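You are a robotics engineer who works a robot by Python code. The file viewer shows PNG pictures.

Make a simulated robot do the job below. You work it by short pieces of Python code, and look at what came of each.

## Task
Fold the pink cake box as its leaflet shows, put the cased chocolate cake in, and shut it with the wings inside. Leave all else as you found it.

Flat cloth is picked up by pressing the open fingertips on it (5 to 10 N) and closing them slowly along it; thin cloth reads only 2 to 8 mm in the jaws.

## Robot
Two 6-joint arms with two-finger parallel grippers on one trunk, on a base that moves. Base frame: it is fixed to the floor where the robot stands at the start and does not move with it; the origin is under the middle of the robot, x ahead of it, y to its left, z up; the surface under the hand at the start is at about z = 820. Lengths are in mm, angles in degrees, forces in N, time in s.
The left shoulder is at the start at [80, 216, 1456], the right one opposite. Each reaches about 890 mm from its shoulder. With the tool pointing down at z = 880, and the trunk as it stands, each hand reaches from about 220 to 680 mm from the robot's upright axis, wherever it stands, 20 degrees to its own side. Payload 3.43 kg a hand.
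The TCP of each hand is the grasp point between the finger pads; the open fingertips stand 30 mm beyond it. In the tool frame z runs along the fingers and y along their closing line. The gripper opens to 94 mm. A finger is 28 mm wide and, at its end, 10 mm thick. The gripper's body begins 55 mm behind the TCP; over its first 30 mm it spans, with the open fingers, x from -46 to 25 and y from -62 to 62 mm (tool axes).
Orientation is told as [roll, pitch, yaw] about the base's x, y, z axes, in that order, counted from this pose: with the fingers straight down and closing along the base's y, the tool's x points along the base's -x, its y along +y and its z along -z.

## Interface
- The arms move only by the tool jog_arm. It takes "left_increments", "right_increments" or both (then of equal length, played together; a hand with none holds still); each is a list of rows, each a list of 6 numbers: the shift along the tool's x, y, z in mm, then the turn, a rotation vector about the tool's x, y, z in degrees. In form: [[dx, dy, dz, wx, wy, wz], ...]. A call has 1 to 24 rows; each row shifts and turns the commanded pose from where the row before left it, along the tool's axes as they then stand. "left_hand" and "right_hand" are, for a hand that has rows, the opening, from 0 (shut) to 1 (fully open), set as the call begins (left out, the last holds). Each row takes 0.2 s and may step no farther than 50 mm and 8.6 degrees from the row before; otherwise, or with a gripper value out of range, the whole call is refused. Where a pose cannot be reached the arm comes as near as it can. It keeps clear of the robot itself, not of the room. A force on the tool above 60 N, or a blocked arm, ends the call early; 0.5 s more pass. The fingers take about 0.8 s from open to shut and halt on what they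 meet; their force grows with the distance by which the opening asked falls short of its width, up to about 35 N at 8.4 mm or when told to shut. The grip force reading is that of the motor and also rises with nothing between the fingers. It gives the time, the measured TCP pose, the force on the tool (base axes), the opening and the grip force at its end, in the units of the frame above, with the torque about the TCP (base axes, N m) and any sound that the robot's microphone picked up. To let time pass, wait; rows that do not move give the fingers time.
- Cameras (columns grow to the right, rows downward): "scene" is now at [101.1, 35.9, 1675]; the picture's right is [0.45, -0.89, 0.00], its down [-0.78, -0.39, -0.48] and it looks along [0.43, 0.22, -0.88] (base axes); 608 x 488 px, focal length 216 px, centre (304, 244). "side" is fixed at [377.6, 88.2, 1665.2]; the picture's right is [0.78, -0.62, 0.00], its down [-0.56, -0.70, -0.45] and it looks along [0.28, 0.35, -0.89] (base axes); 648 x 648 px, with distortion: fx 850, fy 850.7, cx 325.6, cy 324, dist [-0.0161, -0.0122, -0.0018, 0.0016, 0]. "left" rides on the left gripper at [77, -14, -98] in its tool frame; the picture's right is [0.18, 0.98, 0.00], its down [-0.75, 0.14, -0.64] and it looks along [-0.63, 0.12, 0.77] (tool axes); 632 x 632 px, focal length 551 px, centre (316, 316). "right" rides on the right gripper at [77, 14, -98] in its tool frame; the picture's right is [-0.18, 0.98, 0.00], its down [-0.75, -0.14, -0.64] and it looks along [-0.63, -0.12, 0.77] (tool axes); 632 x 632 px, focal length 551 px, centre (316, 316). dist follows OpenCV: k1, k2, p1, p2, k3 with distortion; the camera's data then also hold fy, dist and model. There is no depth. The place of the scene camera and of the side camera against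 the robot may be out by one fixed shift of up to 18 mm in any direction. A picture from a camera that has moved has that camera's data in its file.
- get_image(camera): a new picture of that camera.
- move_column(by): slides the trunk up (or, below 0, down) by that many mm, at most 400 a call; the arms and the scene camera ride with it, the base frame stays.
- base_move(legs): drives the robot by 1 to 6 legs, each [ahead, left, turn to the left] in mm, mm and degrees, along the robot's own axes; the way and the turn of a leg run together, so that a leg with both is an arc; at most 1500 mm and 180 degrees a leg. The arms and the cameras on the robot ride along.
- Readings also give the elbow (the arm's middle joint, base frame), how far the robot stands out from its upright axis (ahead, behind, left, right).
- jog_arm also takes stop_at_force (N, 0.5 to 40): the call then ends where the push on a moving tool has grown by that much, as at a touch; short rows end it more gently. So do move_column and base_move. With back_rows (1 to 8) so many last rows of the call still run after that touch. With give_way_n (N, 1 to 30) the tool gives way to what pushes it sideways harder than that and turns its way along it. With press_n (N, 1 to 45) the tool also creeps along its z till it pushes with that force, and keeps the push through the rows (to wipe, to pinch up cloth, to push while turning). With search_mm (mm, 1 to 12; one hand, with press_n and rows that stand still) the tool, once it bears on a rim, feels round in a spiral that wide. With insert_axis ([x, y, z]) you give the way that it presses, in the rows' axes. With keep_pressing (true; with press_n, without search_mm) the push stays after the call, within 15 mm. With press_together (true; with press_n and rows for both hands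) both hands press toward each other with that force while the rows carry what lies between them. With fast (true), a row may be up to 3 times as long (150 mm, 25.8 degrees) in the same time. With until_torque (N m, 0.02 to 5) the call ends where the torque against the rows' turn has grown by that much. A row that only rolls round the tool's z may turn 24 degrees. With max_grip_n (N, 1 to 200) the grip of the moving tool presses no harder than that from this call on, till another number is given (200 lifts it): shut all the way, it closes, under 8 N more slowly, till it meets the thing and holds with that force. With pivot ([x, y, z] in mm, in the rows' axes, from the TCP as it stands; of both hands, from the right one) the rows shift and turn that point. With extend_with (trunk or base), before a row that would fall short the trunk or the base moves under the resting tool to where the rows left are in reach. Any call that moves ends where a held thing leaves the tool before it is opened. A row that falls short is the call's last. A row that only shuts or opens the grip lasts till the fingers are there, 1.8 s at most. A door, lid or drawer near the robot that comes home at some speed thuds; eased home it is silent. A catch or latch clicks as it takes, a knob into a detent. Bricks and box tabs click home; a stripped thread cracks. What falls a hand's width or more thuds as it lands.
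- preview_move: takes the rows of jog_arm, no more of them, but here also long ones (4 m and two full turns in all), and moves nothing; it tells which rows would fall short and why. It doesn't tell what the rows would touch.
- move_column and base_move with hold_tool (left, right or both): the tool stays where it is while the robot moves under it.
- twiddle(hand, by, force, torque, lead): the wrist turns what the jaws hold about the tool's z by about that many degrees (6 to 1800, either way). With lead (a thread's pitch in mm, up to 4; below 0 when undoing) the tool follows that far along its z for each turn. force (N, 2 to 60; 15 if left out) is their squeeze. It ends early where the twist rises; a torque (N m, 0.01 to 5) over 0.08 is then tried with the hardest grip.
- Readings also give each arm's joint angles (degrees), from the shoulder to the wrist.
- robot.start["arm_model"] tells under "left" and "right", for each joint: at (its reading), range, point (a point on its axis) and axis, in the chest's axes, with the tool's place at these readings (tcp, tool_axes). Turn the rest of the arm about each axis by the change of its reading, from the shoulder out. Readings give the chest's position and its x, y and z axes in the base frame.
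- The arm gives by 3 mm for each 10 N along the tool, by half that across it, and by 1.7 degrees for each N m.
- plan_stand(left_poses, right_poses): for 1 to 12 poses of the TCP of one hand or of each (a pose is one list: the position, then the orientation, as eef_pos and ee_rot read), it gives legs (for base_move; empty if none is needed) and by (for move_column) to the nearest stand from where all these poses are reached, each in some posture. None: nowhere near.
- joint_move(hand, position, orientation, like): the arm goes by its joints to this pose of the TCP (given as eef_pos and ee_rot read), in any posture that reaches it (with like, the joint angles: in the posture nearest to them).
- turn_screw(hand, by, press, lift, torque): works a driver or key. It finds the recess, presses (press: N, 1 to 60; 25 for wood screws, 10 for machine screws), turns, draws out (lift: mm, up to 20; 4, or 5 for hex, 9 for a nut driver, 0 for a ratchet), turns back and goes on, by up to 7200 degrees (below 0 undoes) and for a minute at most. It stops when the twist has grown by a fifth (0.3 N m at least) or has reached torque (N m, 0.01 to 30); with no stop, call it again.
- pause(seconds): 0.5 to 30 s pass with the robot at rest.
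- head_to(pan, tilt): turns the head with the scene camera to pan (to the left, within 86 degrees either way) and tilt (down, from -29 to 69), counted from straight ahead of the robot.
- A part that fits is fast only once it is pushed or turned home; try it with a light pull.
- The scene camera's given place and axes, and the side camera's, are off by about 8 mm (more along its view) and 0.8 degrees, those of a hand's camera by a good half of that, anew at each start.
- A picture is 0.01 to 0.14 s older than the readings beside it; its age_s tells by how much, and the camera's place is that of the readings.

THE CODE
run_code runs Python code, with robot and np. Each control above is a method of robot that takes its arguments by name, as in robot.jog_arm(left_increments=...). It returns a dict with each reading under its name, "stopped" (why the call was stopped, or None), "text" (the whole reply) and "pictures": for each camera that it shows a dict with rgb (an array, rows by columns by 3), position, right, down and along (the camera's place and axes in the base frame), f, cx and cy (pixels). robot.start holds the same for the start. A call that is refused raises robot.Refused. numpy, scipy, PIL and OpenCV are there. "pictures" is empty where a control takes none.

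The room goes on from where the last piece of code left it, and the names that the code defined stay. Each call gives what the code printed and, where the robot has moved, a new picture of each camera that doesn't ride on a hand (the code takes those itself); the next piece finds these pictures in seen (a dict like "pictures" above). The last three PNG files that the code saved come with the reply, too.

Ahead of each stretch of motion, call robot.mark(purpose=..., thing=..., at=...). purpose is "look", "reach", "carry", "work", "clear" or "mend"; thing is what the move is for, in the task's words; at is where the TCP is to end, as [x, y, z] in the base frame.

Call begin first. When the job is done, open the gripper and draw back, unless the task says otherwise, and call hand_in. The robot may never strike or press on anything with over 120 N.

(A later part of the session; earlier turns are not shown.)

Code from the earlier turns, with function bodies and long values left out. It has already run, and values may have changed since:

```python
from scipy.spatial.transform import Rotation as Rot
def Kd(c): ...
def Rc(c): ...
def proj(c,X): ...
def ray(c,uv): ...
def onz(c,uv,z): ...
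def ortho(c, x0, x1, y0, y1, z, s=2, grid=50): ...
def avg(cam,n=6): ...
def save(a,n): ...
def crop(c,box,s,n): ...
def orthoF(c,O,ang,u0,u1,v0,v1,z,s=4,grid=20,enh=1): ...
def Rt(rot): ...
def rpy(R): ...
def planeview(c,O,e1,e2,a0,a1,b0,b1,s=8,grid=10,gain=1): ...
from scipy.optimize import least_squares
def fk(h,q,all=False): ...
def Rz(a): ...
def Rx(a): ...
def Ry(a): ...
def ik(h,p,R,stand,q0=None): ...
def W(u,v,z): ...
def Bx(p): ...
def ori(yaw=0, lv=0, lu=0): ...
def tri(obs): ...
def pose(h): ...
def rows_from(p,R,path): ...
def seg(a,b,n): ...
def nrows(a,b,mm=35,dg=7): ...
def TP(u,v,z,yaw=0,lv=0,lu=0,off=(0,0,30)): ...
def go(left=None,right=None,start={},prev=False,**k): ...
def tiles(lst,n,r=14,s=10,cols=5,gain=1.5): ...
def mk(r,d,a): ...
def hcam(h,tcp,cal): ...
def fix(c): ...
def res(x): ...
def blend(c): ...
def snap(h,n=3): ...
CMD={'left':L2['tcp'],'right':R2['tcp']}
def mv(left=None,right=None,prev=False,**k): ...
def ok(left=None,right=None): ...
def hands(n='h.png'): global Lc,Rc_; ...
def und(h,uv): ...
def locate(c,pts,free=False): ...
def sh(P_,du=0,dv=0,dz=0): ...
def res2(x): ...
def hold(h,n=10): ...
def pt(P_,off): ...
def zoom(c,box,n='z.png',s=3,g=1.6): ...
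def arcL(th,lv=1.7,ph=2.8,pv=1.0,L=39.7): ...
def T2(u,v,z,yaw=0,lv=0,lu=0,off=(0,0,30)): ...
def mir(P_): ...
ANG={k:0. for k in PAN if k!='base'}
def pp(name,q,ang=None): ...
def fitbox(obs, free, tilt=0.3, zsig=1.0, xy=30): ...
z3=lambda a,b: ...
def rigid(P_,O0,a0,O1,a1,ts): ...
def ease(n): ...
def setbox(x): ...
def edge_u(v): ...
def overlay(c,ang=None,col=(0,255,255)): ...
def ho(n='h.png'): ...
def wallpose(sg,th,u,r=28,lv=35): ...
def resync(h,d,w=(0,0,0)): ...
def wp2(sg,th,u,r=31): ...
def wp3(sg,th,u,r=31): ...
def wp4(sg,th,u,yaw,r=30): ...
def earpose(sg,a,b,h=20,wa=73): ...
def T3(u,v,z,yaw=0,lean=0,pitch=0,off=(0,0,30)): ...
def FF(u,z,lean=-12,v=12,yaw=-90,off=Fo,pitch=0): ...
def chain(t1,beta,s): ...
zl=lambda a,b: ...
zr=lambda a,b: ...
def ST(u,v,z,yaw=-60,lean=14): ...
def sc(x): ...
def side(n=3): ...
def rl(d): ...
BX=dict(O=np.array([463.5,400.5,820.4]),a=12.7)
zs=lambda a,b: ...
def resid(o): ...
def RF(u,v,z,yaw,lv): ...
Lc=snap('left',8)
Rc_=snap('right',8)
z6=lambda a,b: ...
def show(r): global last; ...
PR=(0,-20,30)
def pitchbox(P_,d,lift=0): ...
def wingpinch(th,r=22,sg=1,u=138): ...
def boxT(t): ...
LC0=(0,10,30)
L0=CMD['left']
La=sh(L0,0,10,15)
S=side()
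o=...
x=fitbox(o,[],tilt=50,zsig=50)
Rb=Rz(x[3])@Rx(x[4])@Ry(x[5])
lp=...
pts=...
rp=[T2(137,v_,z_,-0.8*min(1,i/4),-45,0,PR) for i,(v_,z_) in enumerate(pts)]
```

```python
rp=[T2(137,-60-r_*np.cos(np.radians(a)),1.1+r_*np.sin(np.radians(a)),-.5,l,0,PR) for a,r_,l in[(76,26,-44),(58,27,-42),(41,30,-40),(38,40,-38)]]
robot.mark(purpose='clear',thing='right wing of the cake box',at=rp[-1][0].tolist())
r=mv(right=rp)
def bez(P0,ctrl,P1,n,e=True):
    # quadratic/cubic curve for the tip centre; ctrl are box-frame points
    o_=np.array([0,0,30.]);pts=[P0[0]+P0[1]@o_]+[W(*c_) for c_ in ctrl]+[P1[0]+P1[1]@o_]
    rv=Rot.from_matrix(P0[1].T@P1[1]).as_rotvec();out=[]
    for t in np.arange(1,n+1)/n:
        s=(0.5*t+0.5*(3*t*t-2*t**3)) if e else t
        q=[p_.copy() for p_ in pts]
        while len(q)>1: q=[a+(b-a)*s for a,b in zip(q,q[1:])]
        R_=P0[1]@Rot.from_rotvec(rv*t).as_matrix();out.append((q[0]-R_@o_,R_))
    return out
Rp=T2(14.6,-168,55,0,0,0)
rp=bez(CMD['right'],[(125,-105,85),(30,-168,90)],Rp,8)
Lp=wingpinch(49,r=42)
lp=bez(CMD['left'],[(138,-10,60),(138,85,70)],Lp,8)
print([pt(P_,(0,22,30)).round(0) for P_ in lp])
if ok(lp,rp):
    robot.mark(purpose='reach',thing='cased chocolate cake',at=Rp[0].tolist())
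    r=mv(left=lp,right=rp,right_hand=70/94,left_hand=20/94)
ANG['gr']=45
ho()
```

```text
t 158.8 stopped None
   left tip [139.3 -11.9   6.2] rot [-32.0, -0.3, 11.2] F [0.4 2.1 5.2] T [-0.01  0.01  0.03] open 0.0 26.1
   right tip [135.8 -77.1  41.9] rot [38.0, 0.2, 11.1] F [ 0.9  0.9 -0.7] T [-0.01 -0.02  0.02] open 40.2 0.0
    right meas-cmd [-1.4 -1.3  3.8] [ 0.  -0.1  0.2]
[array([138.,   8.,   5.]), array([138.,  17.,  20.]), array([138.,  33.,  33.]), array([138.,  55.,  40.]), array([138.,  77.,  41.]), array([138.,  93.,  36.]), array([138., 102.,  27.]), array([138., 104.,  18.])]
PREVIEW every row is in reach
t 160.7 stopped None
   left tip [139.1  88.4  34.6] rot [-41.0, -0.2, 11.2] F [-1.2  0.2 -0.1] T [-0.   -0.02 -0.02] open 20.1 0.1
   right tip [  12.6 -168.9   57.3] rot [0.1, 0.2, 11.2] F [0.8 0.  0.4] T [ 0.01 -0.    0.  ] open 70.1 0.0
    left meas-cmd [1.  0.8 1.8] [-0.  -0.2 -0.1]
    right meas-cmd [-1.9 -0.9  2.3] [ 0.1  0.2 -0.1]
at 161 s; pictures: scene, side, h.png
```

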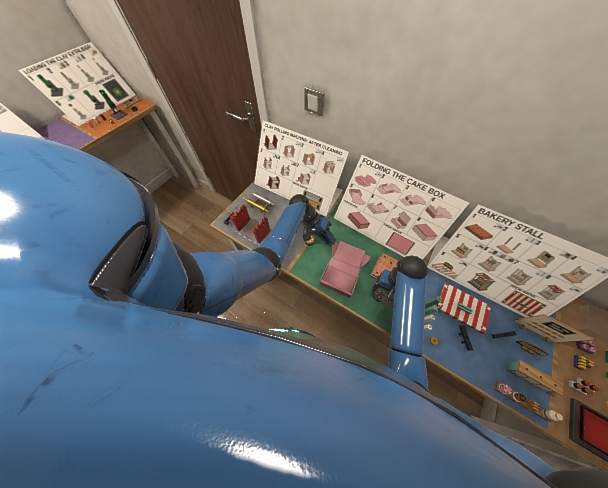

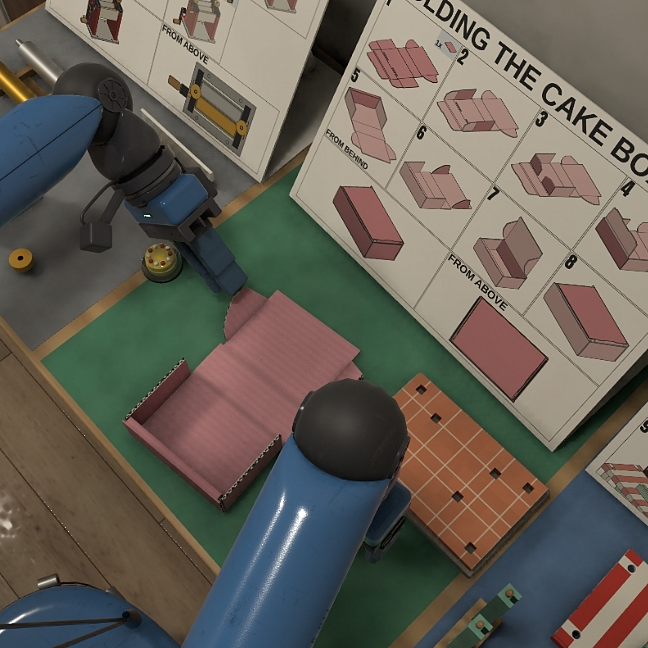

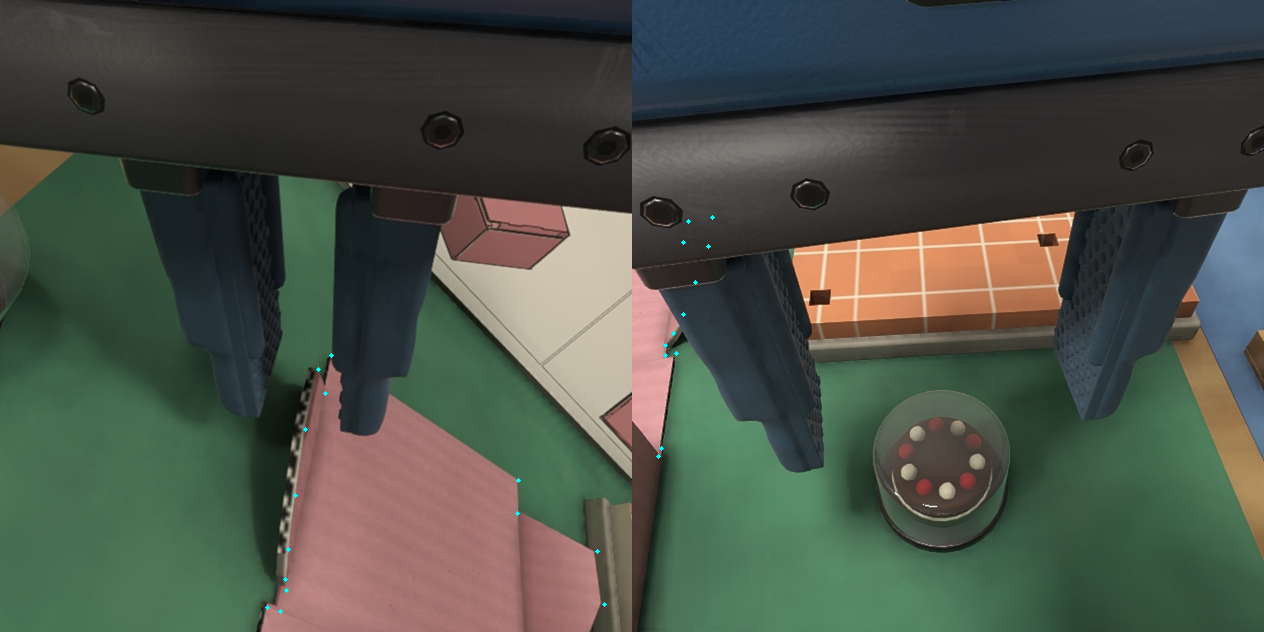

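```python
S=side()
zoom(Rc_,(220,370,400,570),'z.png',5,1.2)
c=fix(Rc_)
def circ(px,z):
    P_=np.array([Bx(onz(c,und('right',q),820.4+z))[:2] for q in px])
    s=least_squares(lambda x:np.linalg.norm(P_-x[:2],axis=1)-x[2],[14,-168,24]);return s.x.round(1),np.abs(s.fun).max().round(2)
print('base',circ([(880,505),(895,532),(915,546),(942,551),(970,545),(992,528),(1005,503),(1007,485)],1))
for z in(28,32,36,40): print(z,circ([(873,456),(890,411),(941,390),(990,408),(1010,455),(990,501),(942,520),(895,503)],z))
o=[(Lc,'lid',(181,-60.5),(518,479)),(Lc,'lid',(165,-60.5),(518,513)),(Lc,'back',(91,65),(267,603)),(Lc,'gl',(153,92.5),(316,369)),(Lc,'gr',(153,-92.5),(595,551)),(Lc,'gr',(132,-92.5),(601,604)),
(S,'lid',(181,60.5),(278,291)),(S,'lid',(181,-60.5),(360,351)),(S,'wl',(43,105,1.1),(184,359.5)),(S,'wr',(43,-105,1.1),(279,435.5))]
x=fitbox(o,['gl','gr'])
```

```text
base (array([  11.3, -166. ,   23.3]), np.float64(0.12))
28 (array([  11.5, -166. ,   22.5]), np.float64(0.39))
32 (array([   9.5, -165.7,   22. ]), np.float64(0.38))
36 (array([   7.5, -165.4,   21.4]), np.float64(0.37))
40 (array([   5.5, -165.1,   20.9]), np.float64(0.37))
pose [ 0.6   0.16 -0.61 -0.08 -0.13 -0.01] {'gl': np.float64(47.8), 'gr': np.float64(41.8)} rms 0.71
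at 161 s; pictures: z.png
```

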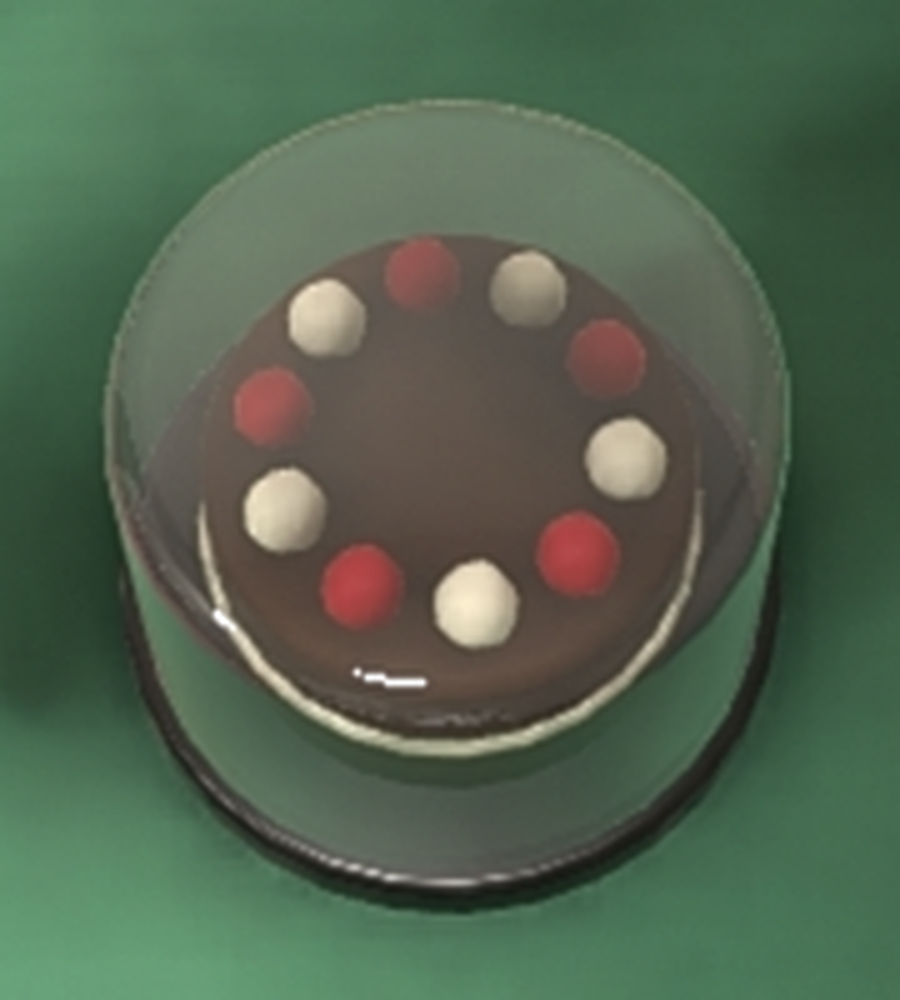

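```python
setbox(x);ANG['gl']=48;ANG['gr']=42
def wingpinch(th,r=22,sg=1,u=138,lu=0): return T2(u,sg*(60+r*np.cos(np.radians(th))),1.1+r*np.sin(np.radians(th)),0,sg*(90-th),lu)
def backrot(P_,d):
    H=W(45.1,0,1.1);Rr=Rot.from_rotvec(Rz(BX['a'])@[0,-np.radians(d),0]).as_matrix();return (H+Rr@(P_[0]-H),Rr@P_[1])
for lu in(0,12,22):
    G=wingpinch(49,23,lu=lu)
    print(lu,[pt(backrot(G,d),(0,0,-240)).round(0) for d in(0,92)],[pt(backrot(G,d),(77,-14,-98)).round(0) for d in(0,45,92)],[pt(backrot(G,d),(25,55,-57)).round(0) for d in(0,10,92)])
    ok([G]+[backrot(G,d) for d in np.linspace(7,93,13)])
```

```text
{'O': array([467.26720012, 391.00969016, 820.4       ]), 'a': np.float64(11.244774924801401)}
0 [array([138., 252., 222.]), array([-179.,  252.,   86.])] [array([ 61., 148., 124.]), array([-31., 148.,  99.]), array([-79., 148.,  13.])] [array([113., 174.,  48.]), array([104., 174.,  59.]), array([ -4., 174.,  67.])]
PREVIEW every row is in reach
12 [array([194., 248., 218.]), array([-177.,  248.,  142.])] [array([ 89., 157., 134.]), array([-18., 157., 126.]), array([-89., 157.,  41.])] [array([132., 176.,  51.]), array([122., 176.,  65.]), array([ -7., 176.,  86.])]
PREVIEW every row is in reach
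22 [array([239., 239., 207.]), array([-168.,  239.,  188.])] [array([115., 161., 139.]), array([ -3., 161., 148.]), array([-95., 161.,  66.])] [array([147., 176.,  50.]), array([137., 176.,  67.]), array([ -8., 176., 102.])]
PREVIEW left hand would fall short: row 1, 2 (row 1: the arm is stretched; short by 11.0 mm and 9.0 degrees; another posture of the arm reaches the last pose; with extend_with the robot looks for a place from which the rows are in reach)
at 161 s; pictures: scene, side
```

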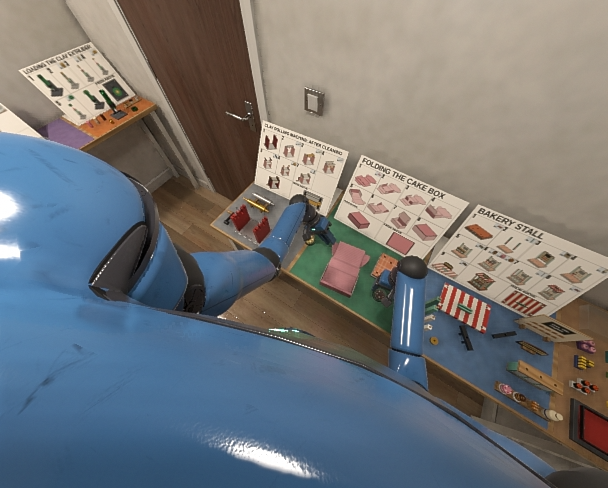

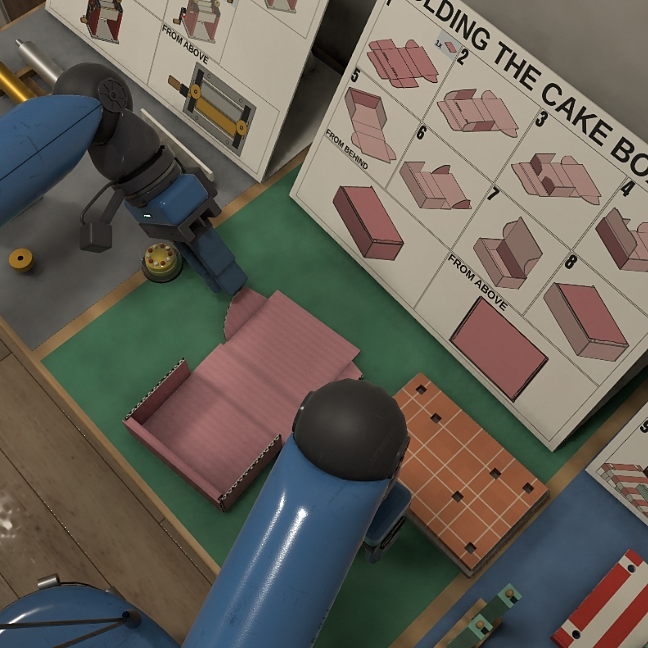

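```python
GW=wingpinch(49,22,lu=14)
ok([GW]+[backrot(GW,d) for d in np.linspace(7,93,13)])
GC=T2(12.5,-165.5,5,0,0,0)
rp=seg(CMD['right'],GC,12);rp=[rp[i] for i in(2,6,9,11)]
lp=seg(CMD['left'],GW,4)
robot.mark(purpose='reach',thing='cased chocolate cake',at=GC[0].tolist())
r=mv(left=lp,right=rp)
r=mv(right=[GC],right_hand=0,max_grip_n=10)
ho()
```

```text
PREVIEW left hand would fall short: row 1 (row 1: the arm is stretched; short by 4.0 mm and 2.0 degrees; another posture of the arm reaches the last pose; with extend_with the robot looks for a place from which the rows are in reach)
t 162.1 stopped None
  >> left hand out of reach, approached as far as the arm can: row 4 (row 4: the arm is stretched; short by 4.0 mm and 2.0 degrees)
   left tip [138.2  75.2  21.6] rot [-41.7, 8.9, 3.2] F [-0.1  0.2 -0.6] T [ 0.01  0.03 -0.01] open 20.1 0.2
   right tip [  11.4 -166.6    7.9] rot [0.2, 0.3, 11.2] F [ 0.5  0.4 -0.1] T [ 0.03 -0.04  0.  ] open 70.1 0.0
    left meas-cmd [-0.8  0.9  4. ] [-0.1 -1.6  1.2]
    right meas-cmd [-0.9 -1.2  2.9] [ 0.2  0.3 -0. ]
t 164.5 stopped None
   left tip [138.1  75.   21.2] rot [-41.7, 8.8, 3.3] F [ 0.1 -0.  -0.1] T [0.01 0.02 0.01] open 20.1 0.1
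   right tip [  11.5 -167.     7.5] rot [0.3, 0.3, 11.2] F [0.  0.1 0.1] T [0.04 0.02 0.  ] open 44.0 9.4
    right meas-cmd [-0.8 -1.7  2.5] [ 0.3  0.3 -0. ]
at 165 s; pictures: scene, side, h.png
```

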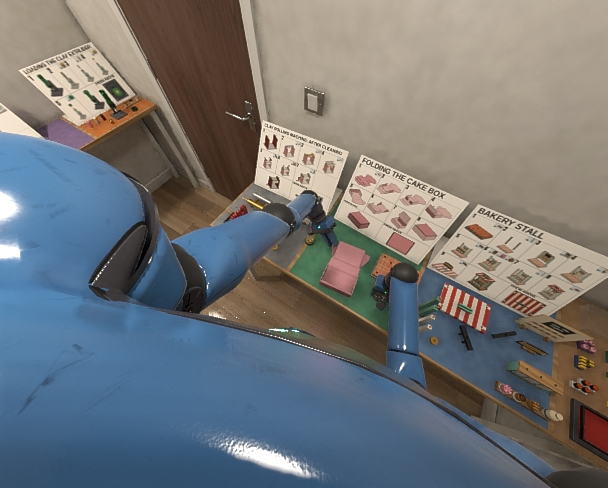

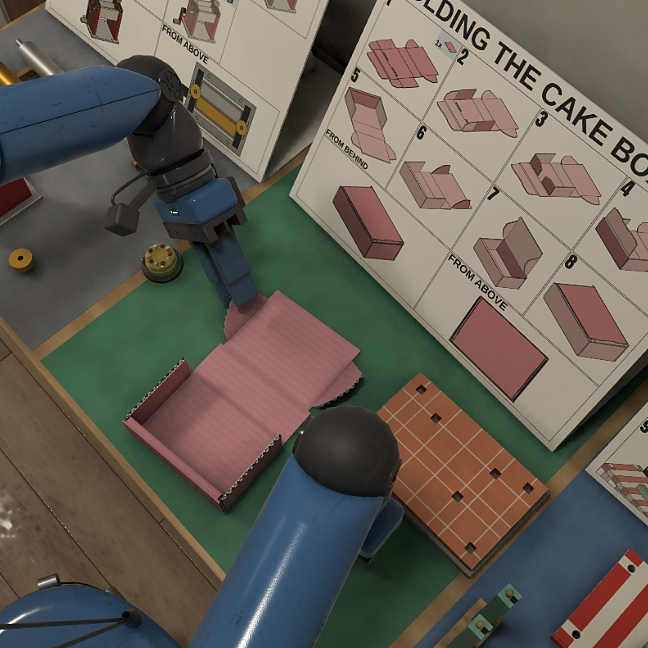

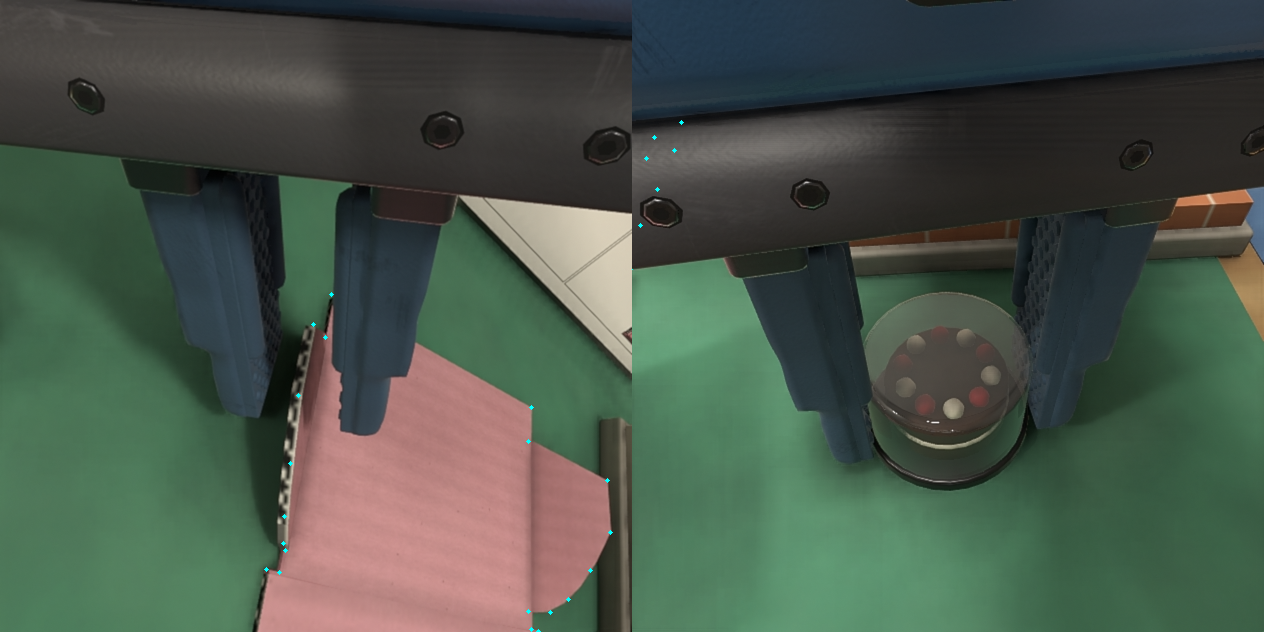

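```python
PC=T2(3.5,0,7.2,0,0,0)
rp=[T2(*q) for q in[(12.5,-165.5,14),(12,-160,38),(10,-138,60),(8,-100,67),(6,-60,67),(4.5,-24,60),(3.5,-5,42),(3.5,0,23),(3.5,0,12),(3.5,0,8.5)]]+[PC]
if ok(None,rp):
    robot.mark(purpose='carry',thing='cased chocolate cake',at=PC[0].tolist())
    r=mv(right=rp)
ho()
```

```text
PREVIEW every row is in reach
t 167.2 stopped None
   left tip [138.1  75.   21.2] rot [-41.7, 8.8, 3.3] F [-0.7 -0.7 -0.2] T [ 0.01 -0.02  0.01] open 20.1 0.0
   right tip [ 2.3 -1.2 11.7] rot [0.2, 0.2, 11.2] F [ 0.5 -0.3  0.5] T [-0.   -0.01  0.  ] open 43.9 8.9
    right meas-cmd [-1.1 -1.3  4.5] [ 0.2  0.2 -0. ]
at 167 s; pictures: scene, side, h.png
```

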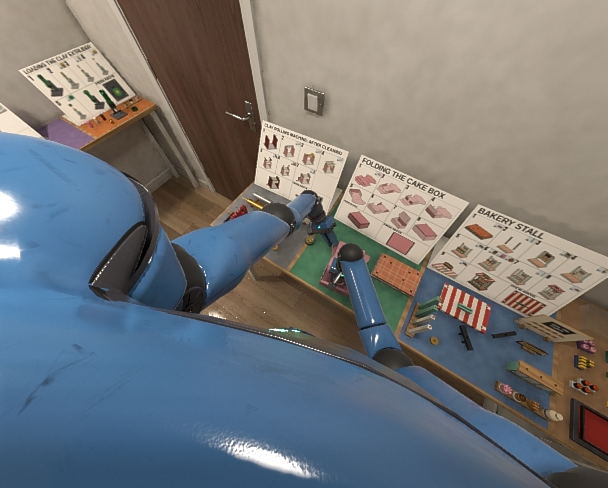

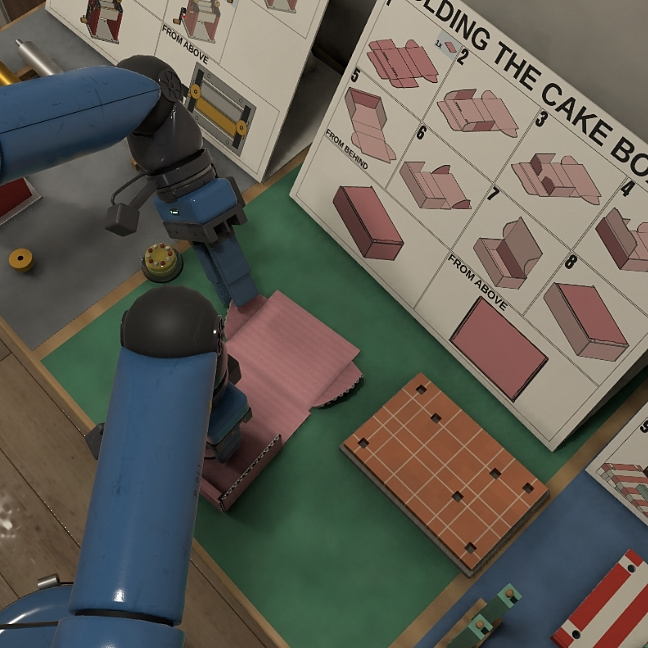

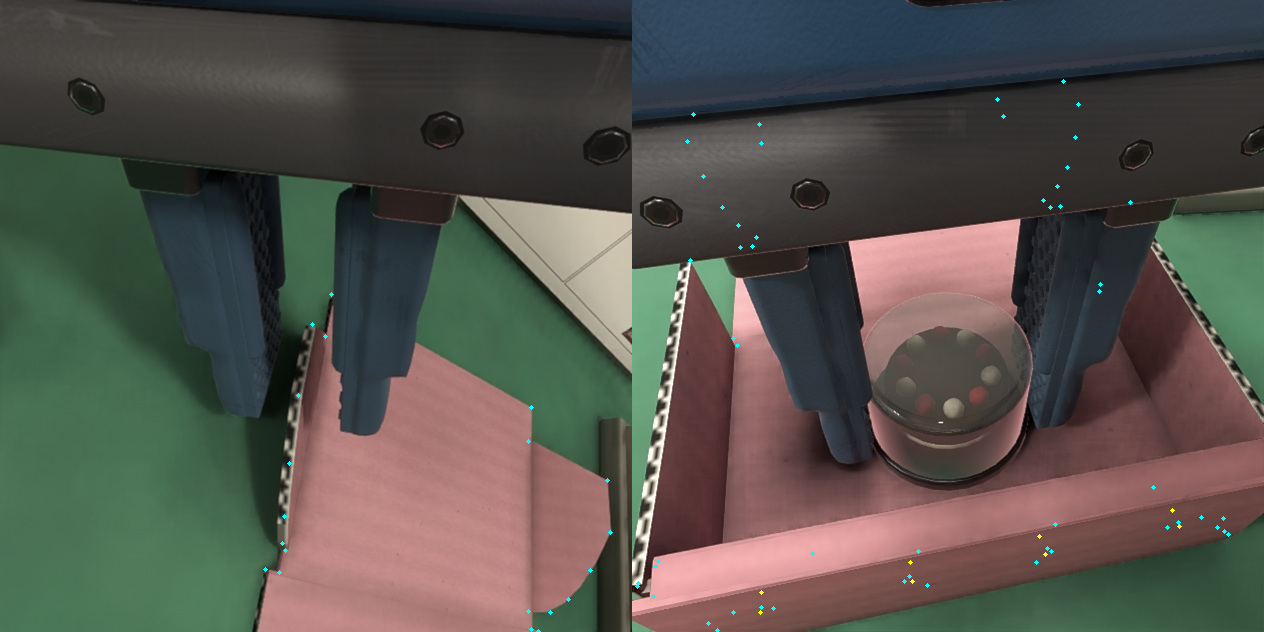

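```python
resync('right',(-1.3,-1,3))
P1=T2(2.3,-1,7.6)
r=mv(right=[P1])
robot.mark(purpose='clear',thing='cased chocolate cake',at=T2(0,-3,50)[0].tolist())
HP=T2(-46,-12,47.5)
r=mv(right=[P1,P1,sh(P1,0,0,3),T2(2,-1,26),T2(-4,-3,50),T2(-24,-8,56),T2(-42,-11,53),HP],right_hand=60/94,max_grip_n=200)
robot.mark(purpose='reach',thing='front wall of the cake box',at=T2(-46,-12,43)[0].tolist())
r=mv(right=[T2(-46,-12,z_) for z_ in(45,43,41,39,37)],stop_at_force=5)
ho()
```

```text
t 167.6 stopped None
   left tip [136.7  75.7  21.5] rot [-41.7, 8.8, 3.3] F [ 0.4 -0.3  0.4] T [0.01 0.03 0.  ] open 20.1 0.1
   right tip [ 2.5 -1.1 11.5] rot [0.2, 0.1, 11.2] F [ 0.4 -1.2  6.5] T [-0.01  0.03  0.05] open 43.9 9.2
    right meas-cmd [ 0.2 -0.2  3.9] [ 0.2  0.1 -0. ]
t 170.9 stopped None
   left tip [138.7  75.8  21.1] rot [-41.7, 8.7, 3.2] F [ 0.4 -0.1 -0.8] T [ 0.02 -0.01  0.02] open 20.1 0.0
   right tip [-45.8 -13.   46.4] rot [0.1, 0.2, 11.2] F [-0.6  0.8  0.4] T [-0.02 -0.03  0.  ] open 59.7 0.0
    right meas-cmd [ 0.3 -1.1 -1.1] [ 0.1  0.2 -0. ]
t 172.3 stopped stopped in row 4 (right hand): the force on the tool changed by as much as was asked; the commanded pose now lies on the row's line, as far along as the tool got
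  >> stopped in row 4 (right hand): the force on the tool changed by as much as was asked; the commanded pose now lies on the row's line, as far along as the tool got
   left tip [138.4  75.7  21.2] rot [-41.7, 8.7, 3.2] F [0.4 0.  1.1] T [0.02 0.01 0.01] open 20.1 0.1
   right tip [-45.1 -12.1  43.8] rot [0.1, 0.2, 11.2] F [ 0.3 -0.1  1.5] T [-0.03  0.01  0.  ] open 59.8 0.4
    right meas-cmd [ 1.  -0.2  6.8] [ 0.1  0.2 -0. ]
at 172 s; pictures: scene, side, h.png
```

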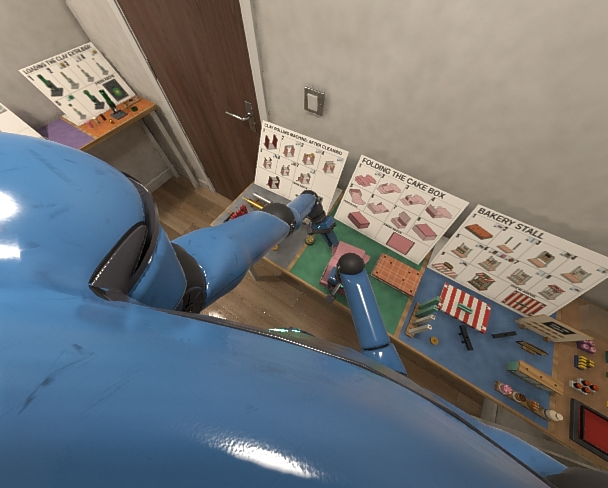

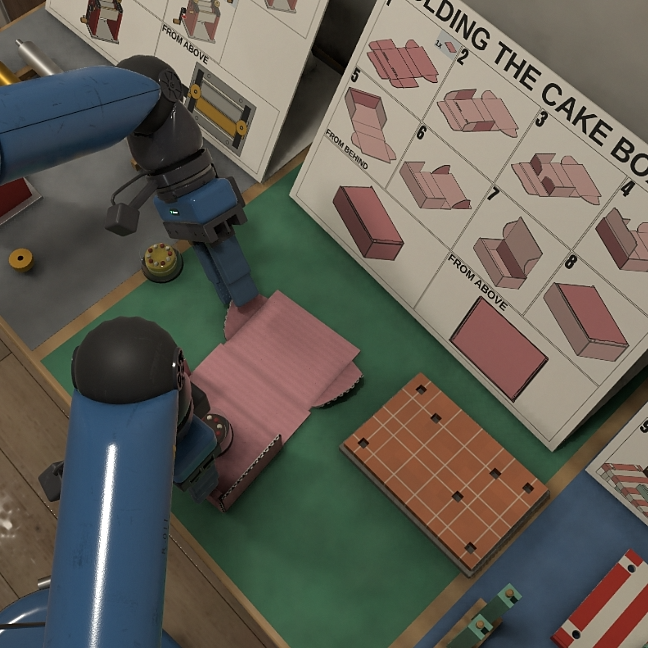

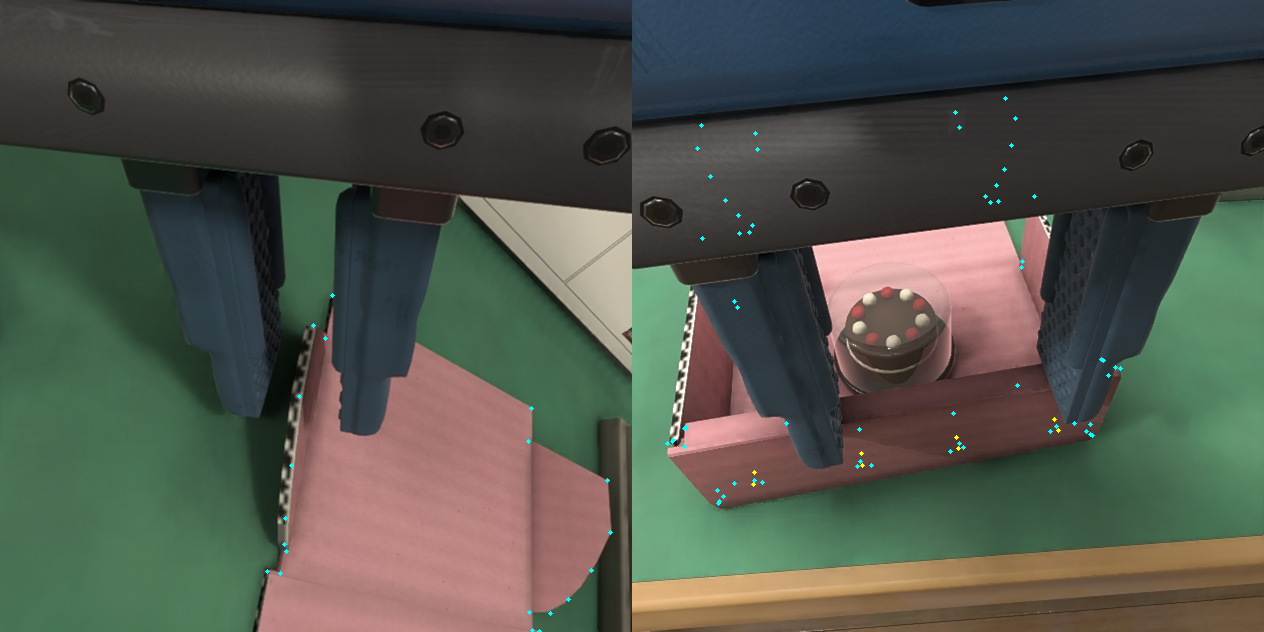

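```python
robot.mark(purpose='work',thing='front wall of the cake box',at=CMD['right'][0].tolist())
r=hold('right',13)
GW=wingpinch(48,21,lu=11)
robot.mark(purpose='reach',thing='left wing of the cake box',at=GW[0].tolist())
r=mv(left=[GW])
print(r['left_joint angles'],r['chest position'])
```

```text
t 173.0 stopped None
  >> right_still pressing with: 13
   left tip [137.1  74.2  20.6] rot [-41.5, 8.8, 3.3] F [-0.   0.   0.4] T [-0.   -0.01 -0.03] open 20.1 0.0
   right tip [-45.2 -12.4  43.5] rot [0.0, -0.1, 11.2] F [-0.7 -1.2  8.7] T [-0.13 -0.04  0.  ] open 59.8 0.3
    right meas-cmd [-0.3 -0.3 -0.3] [-0.1 -0.3  0. ]
t 173.9 stopped None
  >> right_still pressing with: 13
   left tip [138.   73.9  20.8] rot [-42.3, 6.4, 5.2] F [-1.3  0.4  0. ] T [-0.01  0.   -0.01] open 20.1 0.0
   right tip [-45.1 -12.4  43.5] rot [-0.1, -0.2, 11.2] F [-0.4 -4.1 12.3] T [-0.14 -0.09  0.02] open 59.8 0.5
    left meas-cmd [-1.2 -0.1  4.3] [ 0.  -1.8  1.3]
[6.5, 34.9, 0.0, 30.4, 40.3, -83.8, -20.5] [64.4, 276.8, 1455.3]
at 174 s; pictures: scene, side
```

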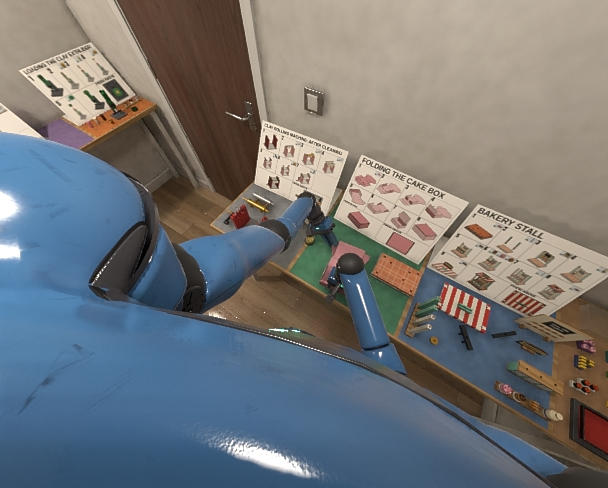

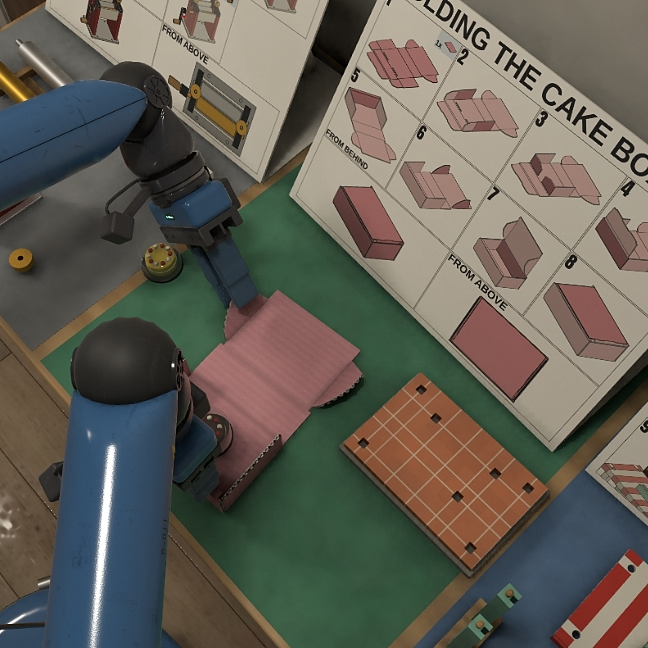

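```python
resync('left',(-0.8,0,3.6),(0,-1.7,1.25))
GW=wingpinch(48,22,lu=10.5)
r=mv(left=[GW]*2,left_hand=0,max_grip_n=15)
assert r['left_opening']<4
lp=[backrot(GW,d) for d in(2,7,14,22,30,38,46)]
robot.mark(purpose='work',thing='back wall of the cake box',at=backrot(GW,91)[0].tolist())
if ok(lp+[backrot(GW,d) for d in(54,62,70,78,86,94)]):
    r=mv(left=lp)
ANG['back']=46
ho()
```

```text
t 175.3 stopped None
  >> right_still pressing with: 13
   left tip [138.1  76.1  18.1] rot [-42.6, 7.7, 4.1] F [1.9 0.2 0.5] T [ 0.02 -0.04  0.03] open 2.6 13.8
   right tip [-45.3 -12.3  43.5] rot [-0.1, -0.2, 11.2] F [ 0.6 -3.4 12.5] T [-0.14 -0.12 -0.03] open 59.8 0.0
    left meas-cmd [0.1 1.5 0.6] [-0.1 -0.1 -0.1]
PREVIEW every row is in reach
t 177.3 stopped None
  >> right_still pressing with: 13
   left tip [97.4 76.3 79.6] rot [-36.4, -37.8, 2.8] F [ 0.4 -0.8  0.7] T [ 0.02 -0.1   0.05] open 1.9 15.4
   right tip [-45.2 -11.9  43.4] rot [0.0, -0.3, 11.4] F [-1.6 -2.8 13.4] T [-0.12 -0.05  0.07] open 59.8 0.0
    left meas-cmd [-0.5  1.6  0.3] [-0.3  0.1  0.2]
at 178 s; pictures: scene, side, h.png
```

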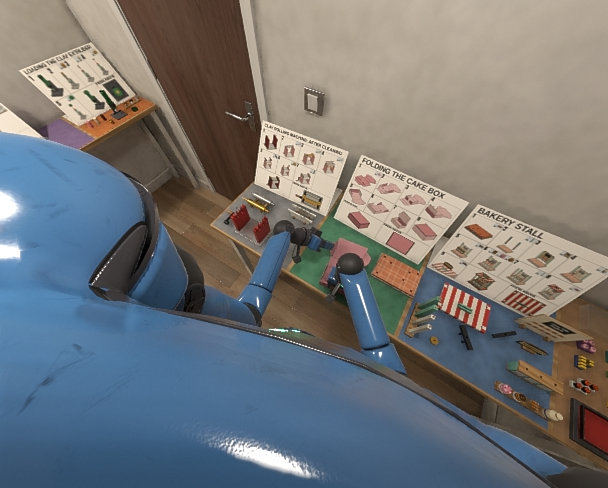

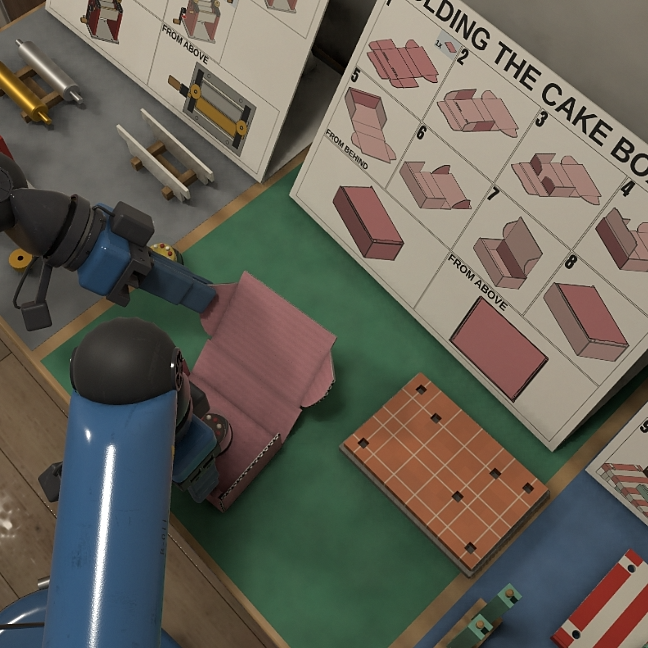

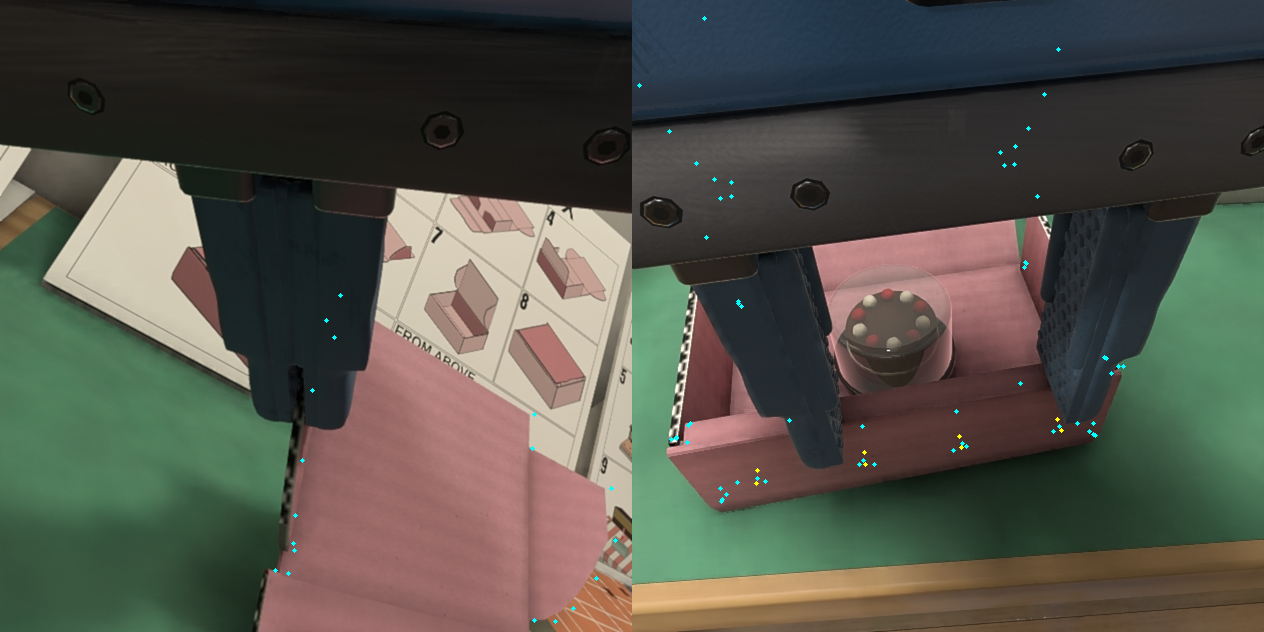

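```python
lp=[backrot(GW,d) for d in(53,61,69,77,84,89,92)]
r=mv(left=lp+[lp[-1]]*2)
ANG['back']=92
ho()
print(r['left_joint angles'],r['left_elbow'])
```

```text
t 179.6 stopped None
  >> right_still pressing with: 13
   left tip [24.9 74.8 91.5] rot [9.2, -80.8, -39.6] F [ 0.7  0.5 -0.6] T [ 0.07 -0.02  0.03] open 1.9 15.2
   right tip [-45.2 -11.8  43.4] rot [0.1, -0.3, 11.3] F [-0.3 -2.1 12.8] T [-0.1  -0.08  0.02] open 59.8 0.0
    left meas-cmd [-0.7  0.  -1.9] [ 0.1 -0.   0.2]
[15.5, -20.0, 0.0, 88.1, 94.2, -55.2, -111.9] [23.0, 462.8, 1099.8]
at 180 s; pictures: scene, side, h.png
```

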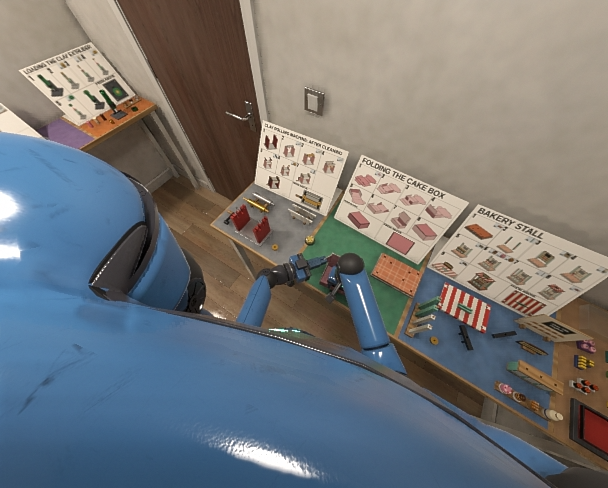

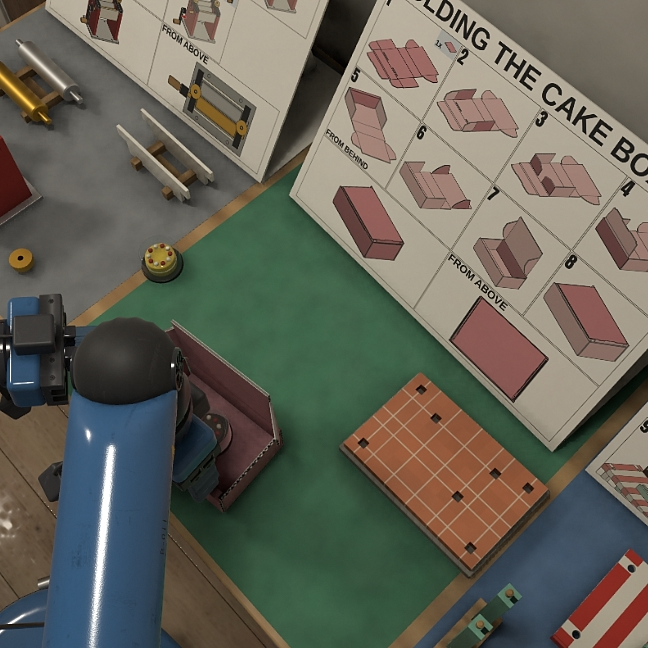

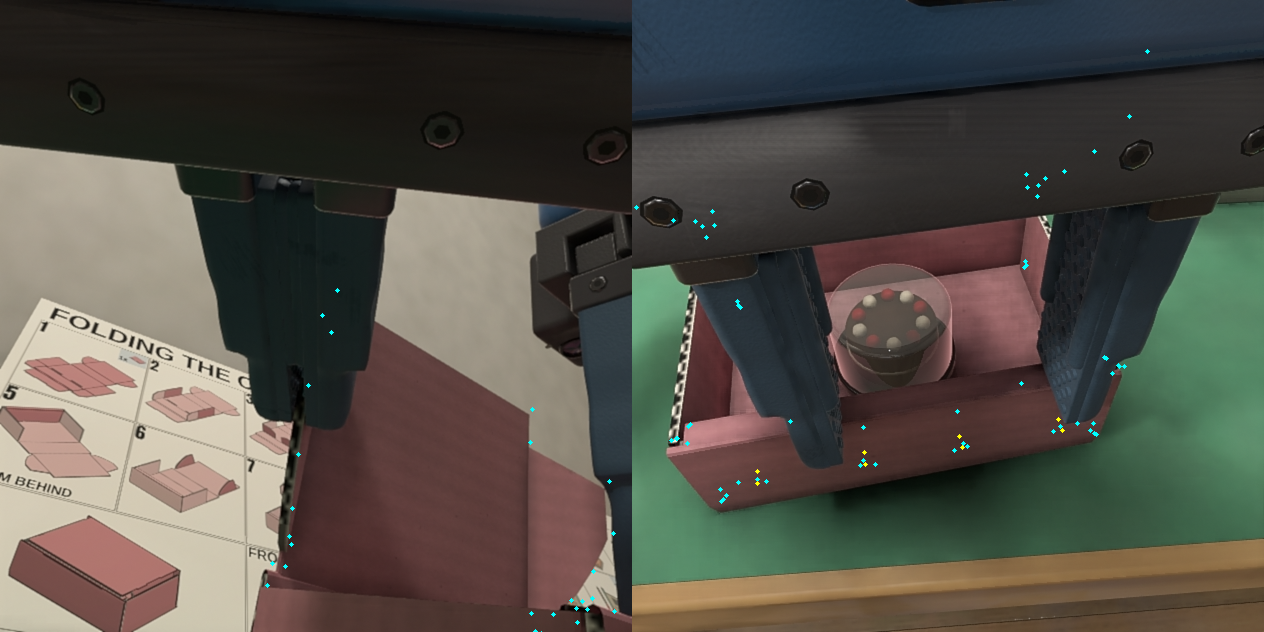

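```python
def hingeT(r,h='left'):
    F=np.array(r[h+'_mean force']);T=np.array(r[h+'_torque'])*1000;p=np.array(r[h+'_eef_pos'])
    a=Rz(BX['a'])@[0,1,0];return round(float(T@a)),round(float(np.cross(p-W(45,0,1),F)@a))
out=[]
for i in range(10):
    r=robot.pause(seconds=1.5);out.append(hingeT(r))
print(out,[sum(o_) for o_ in out]);show(r)
S=side();crop(dict(rgb=np.clip(S['rgb']*1.7,0,255).astype(np.uint8)),(150,300,310,520),5,'s.png')
zoom(Lc,(220,500,632,632),'z.png',3,2.2)
```

```text
[(16, 73), (-37, 46), (-20, 25), (4, 57), (-12, 39), (-4, 40), (-16, 52), (-41, 24), (-10, 45), (-12, 71)] [89, 9, 5, 61, 27, 36, 36, -17, 35, 59]
t 194.6 stopped None
  >> right_still pressing with: 13
   left tip [24.9 74.9 91.6] rot [8.8, -80.9, -39.2] F [ 0.9  0.7 -0.3] T [ 0.06 -0.01  0.05] open 1.9 15.0
   right tip [-44.7 -12.3  41.9] rot [0.2, -0.2, 11.2] F [-0.7 -1.1 12.2] T [-0.08 -0.11 -0.01] open 59.8 0.1
at 195 s; pictures: scene, side, s.png, z.png
```

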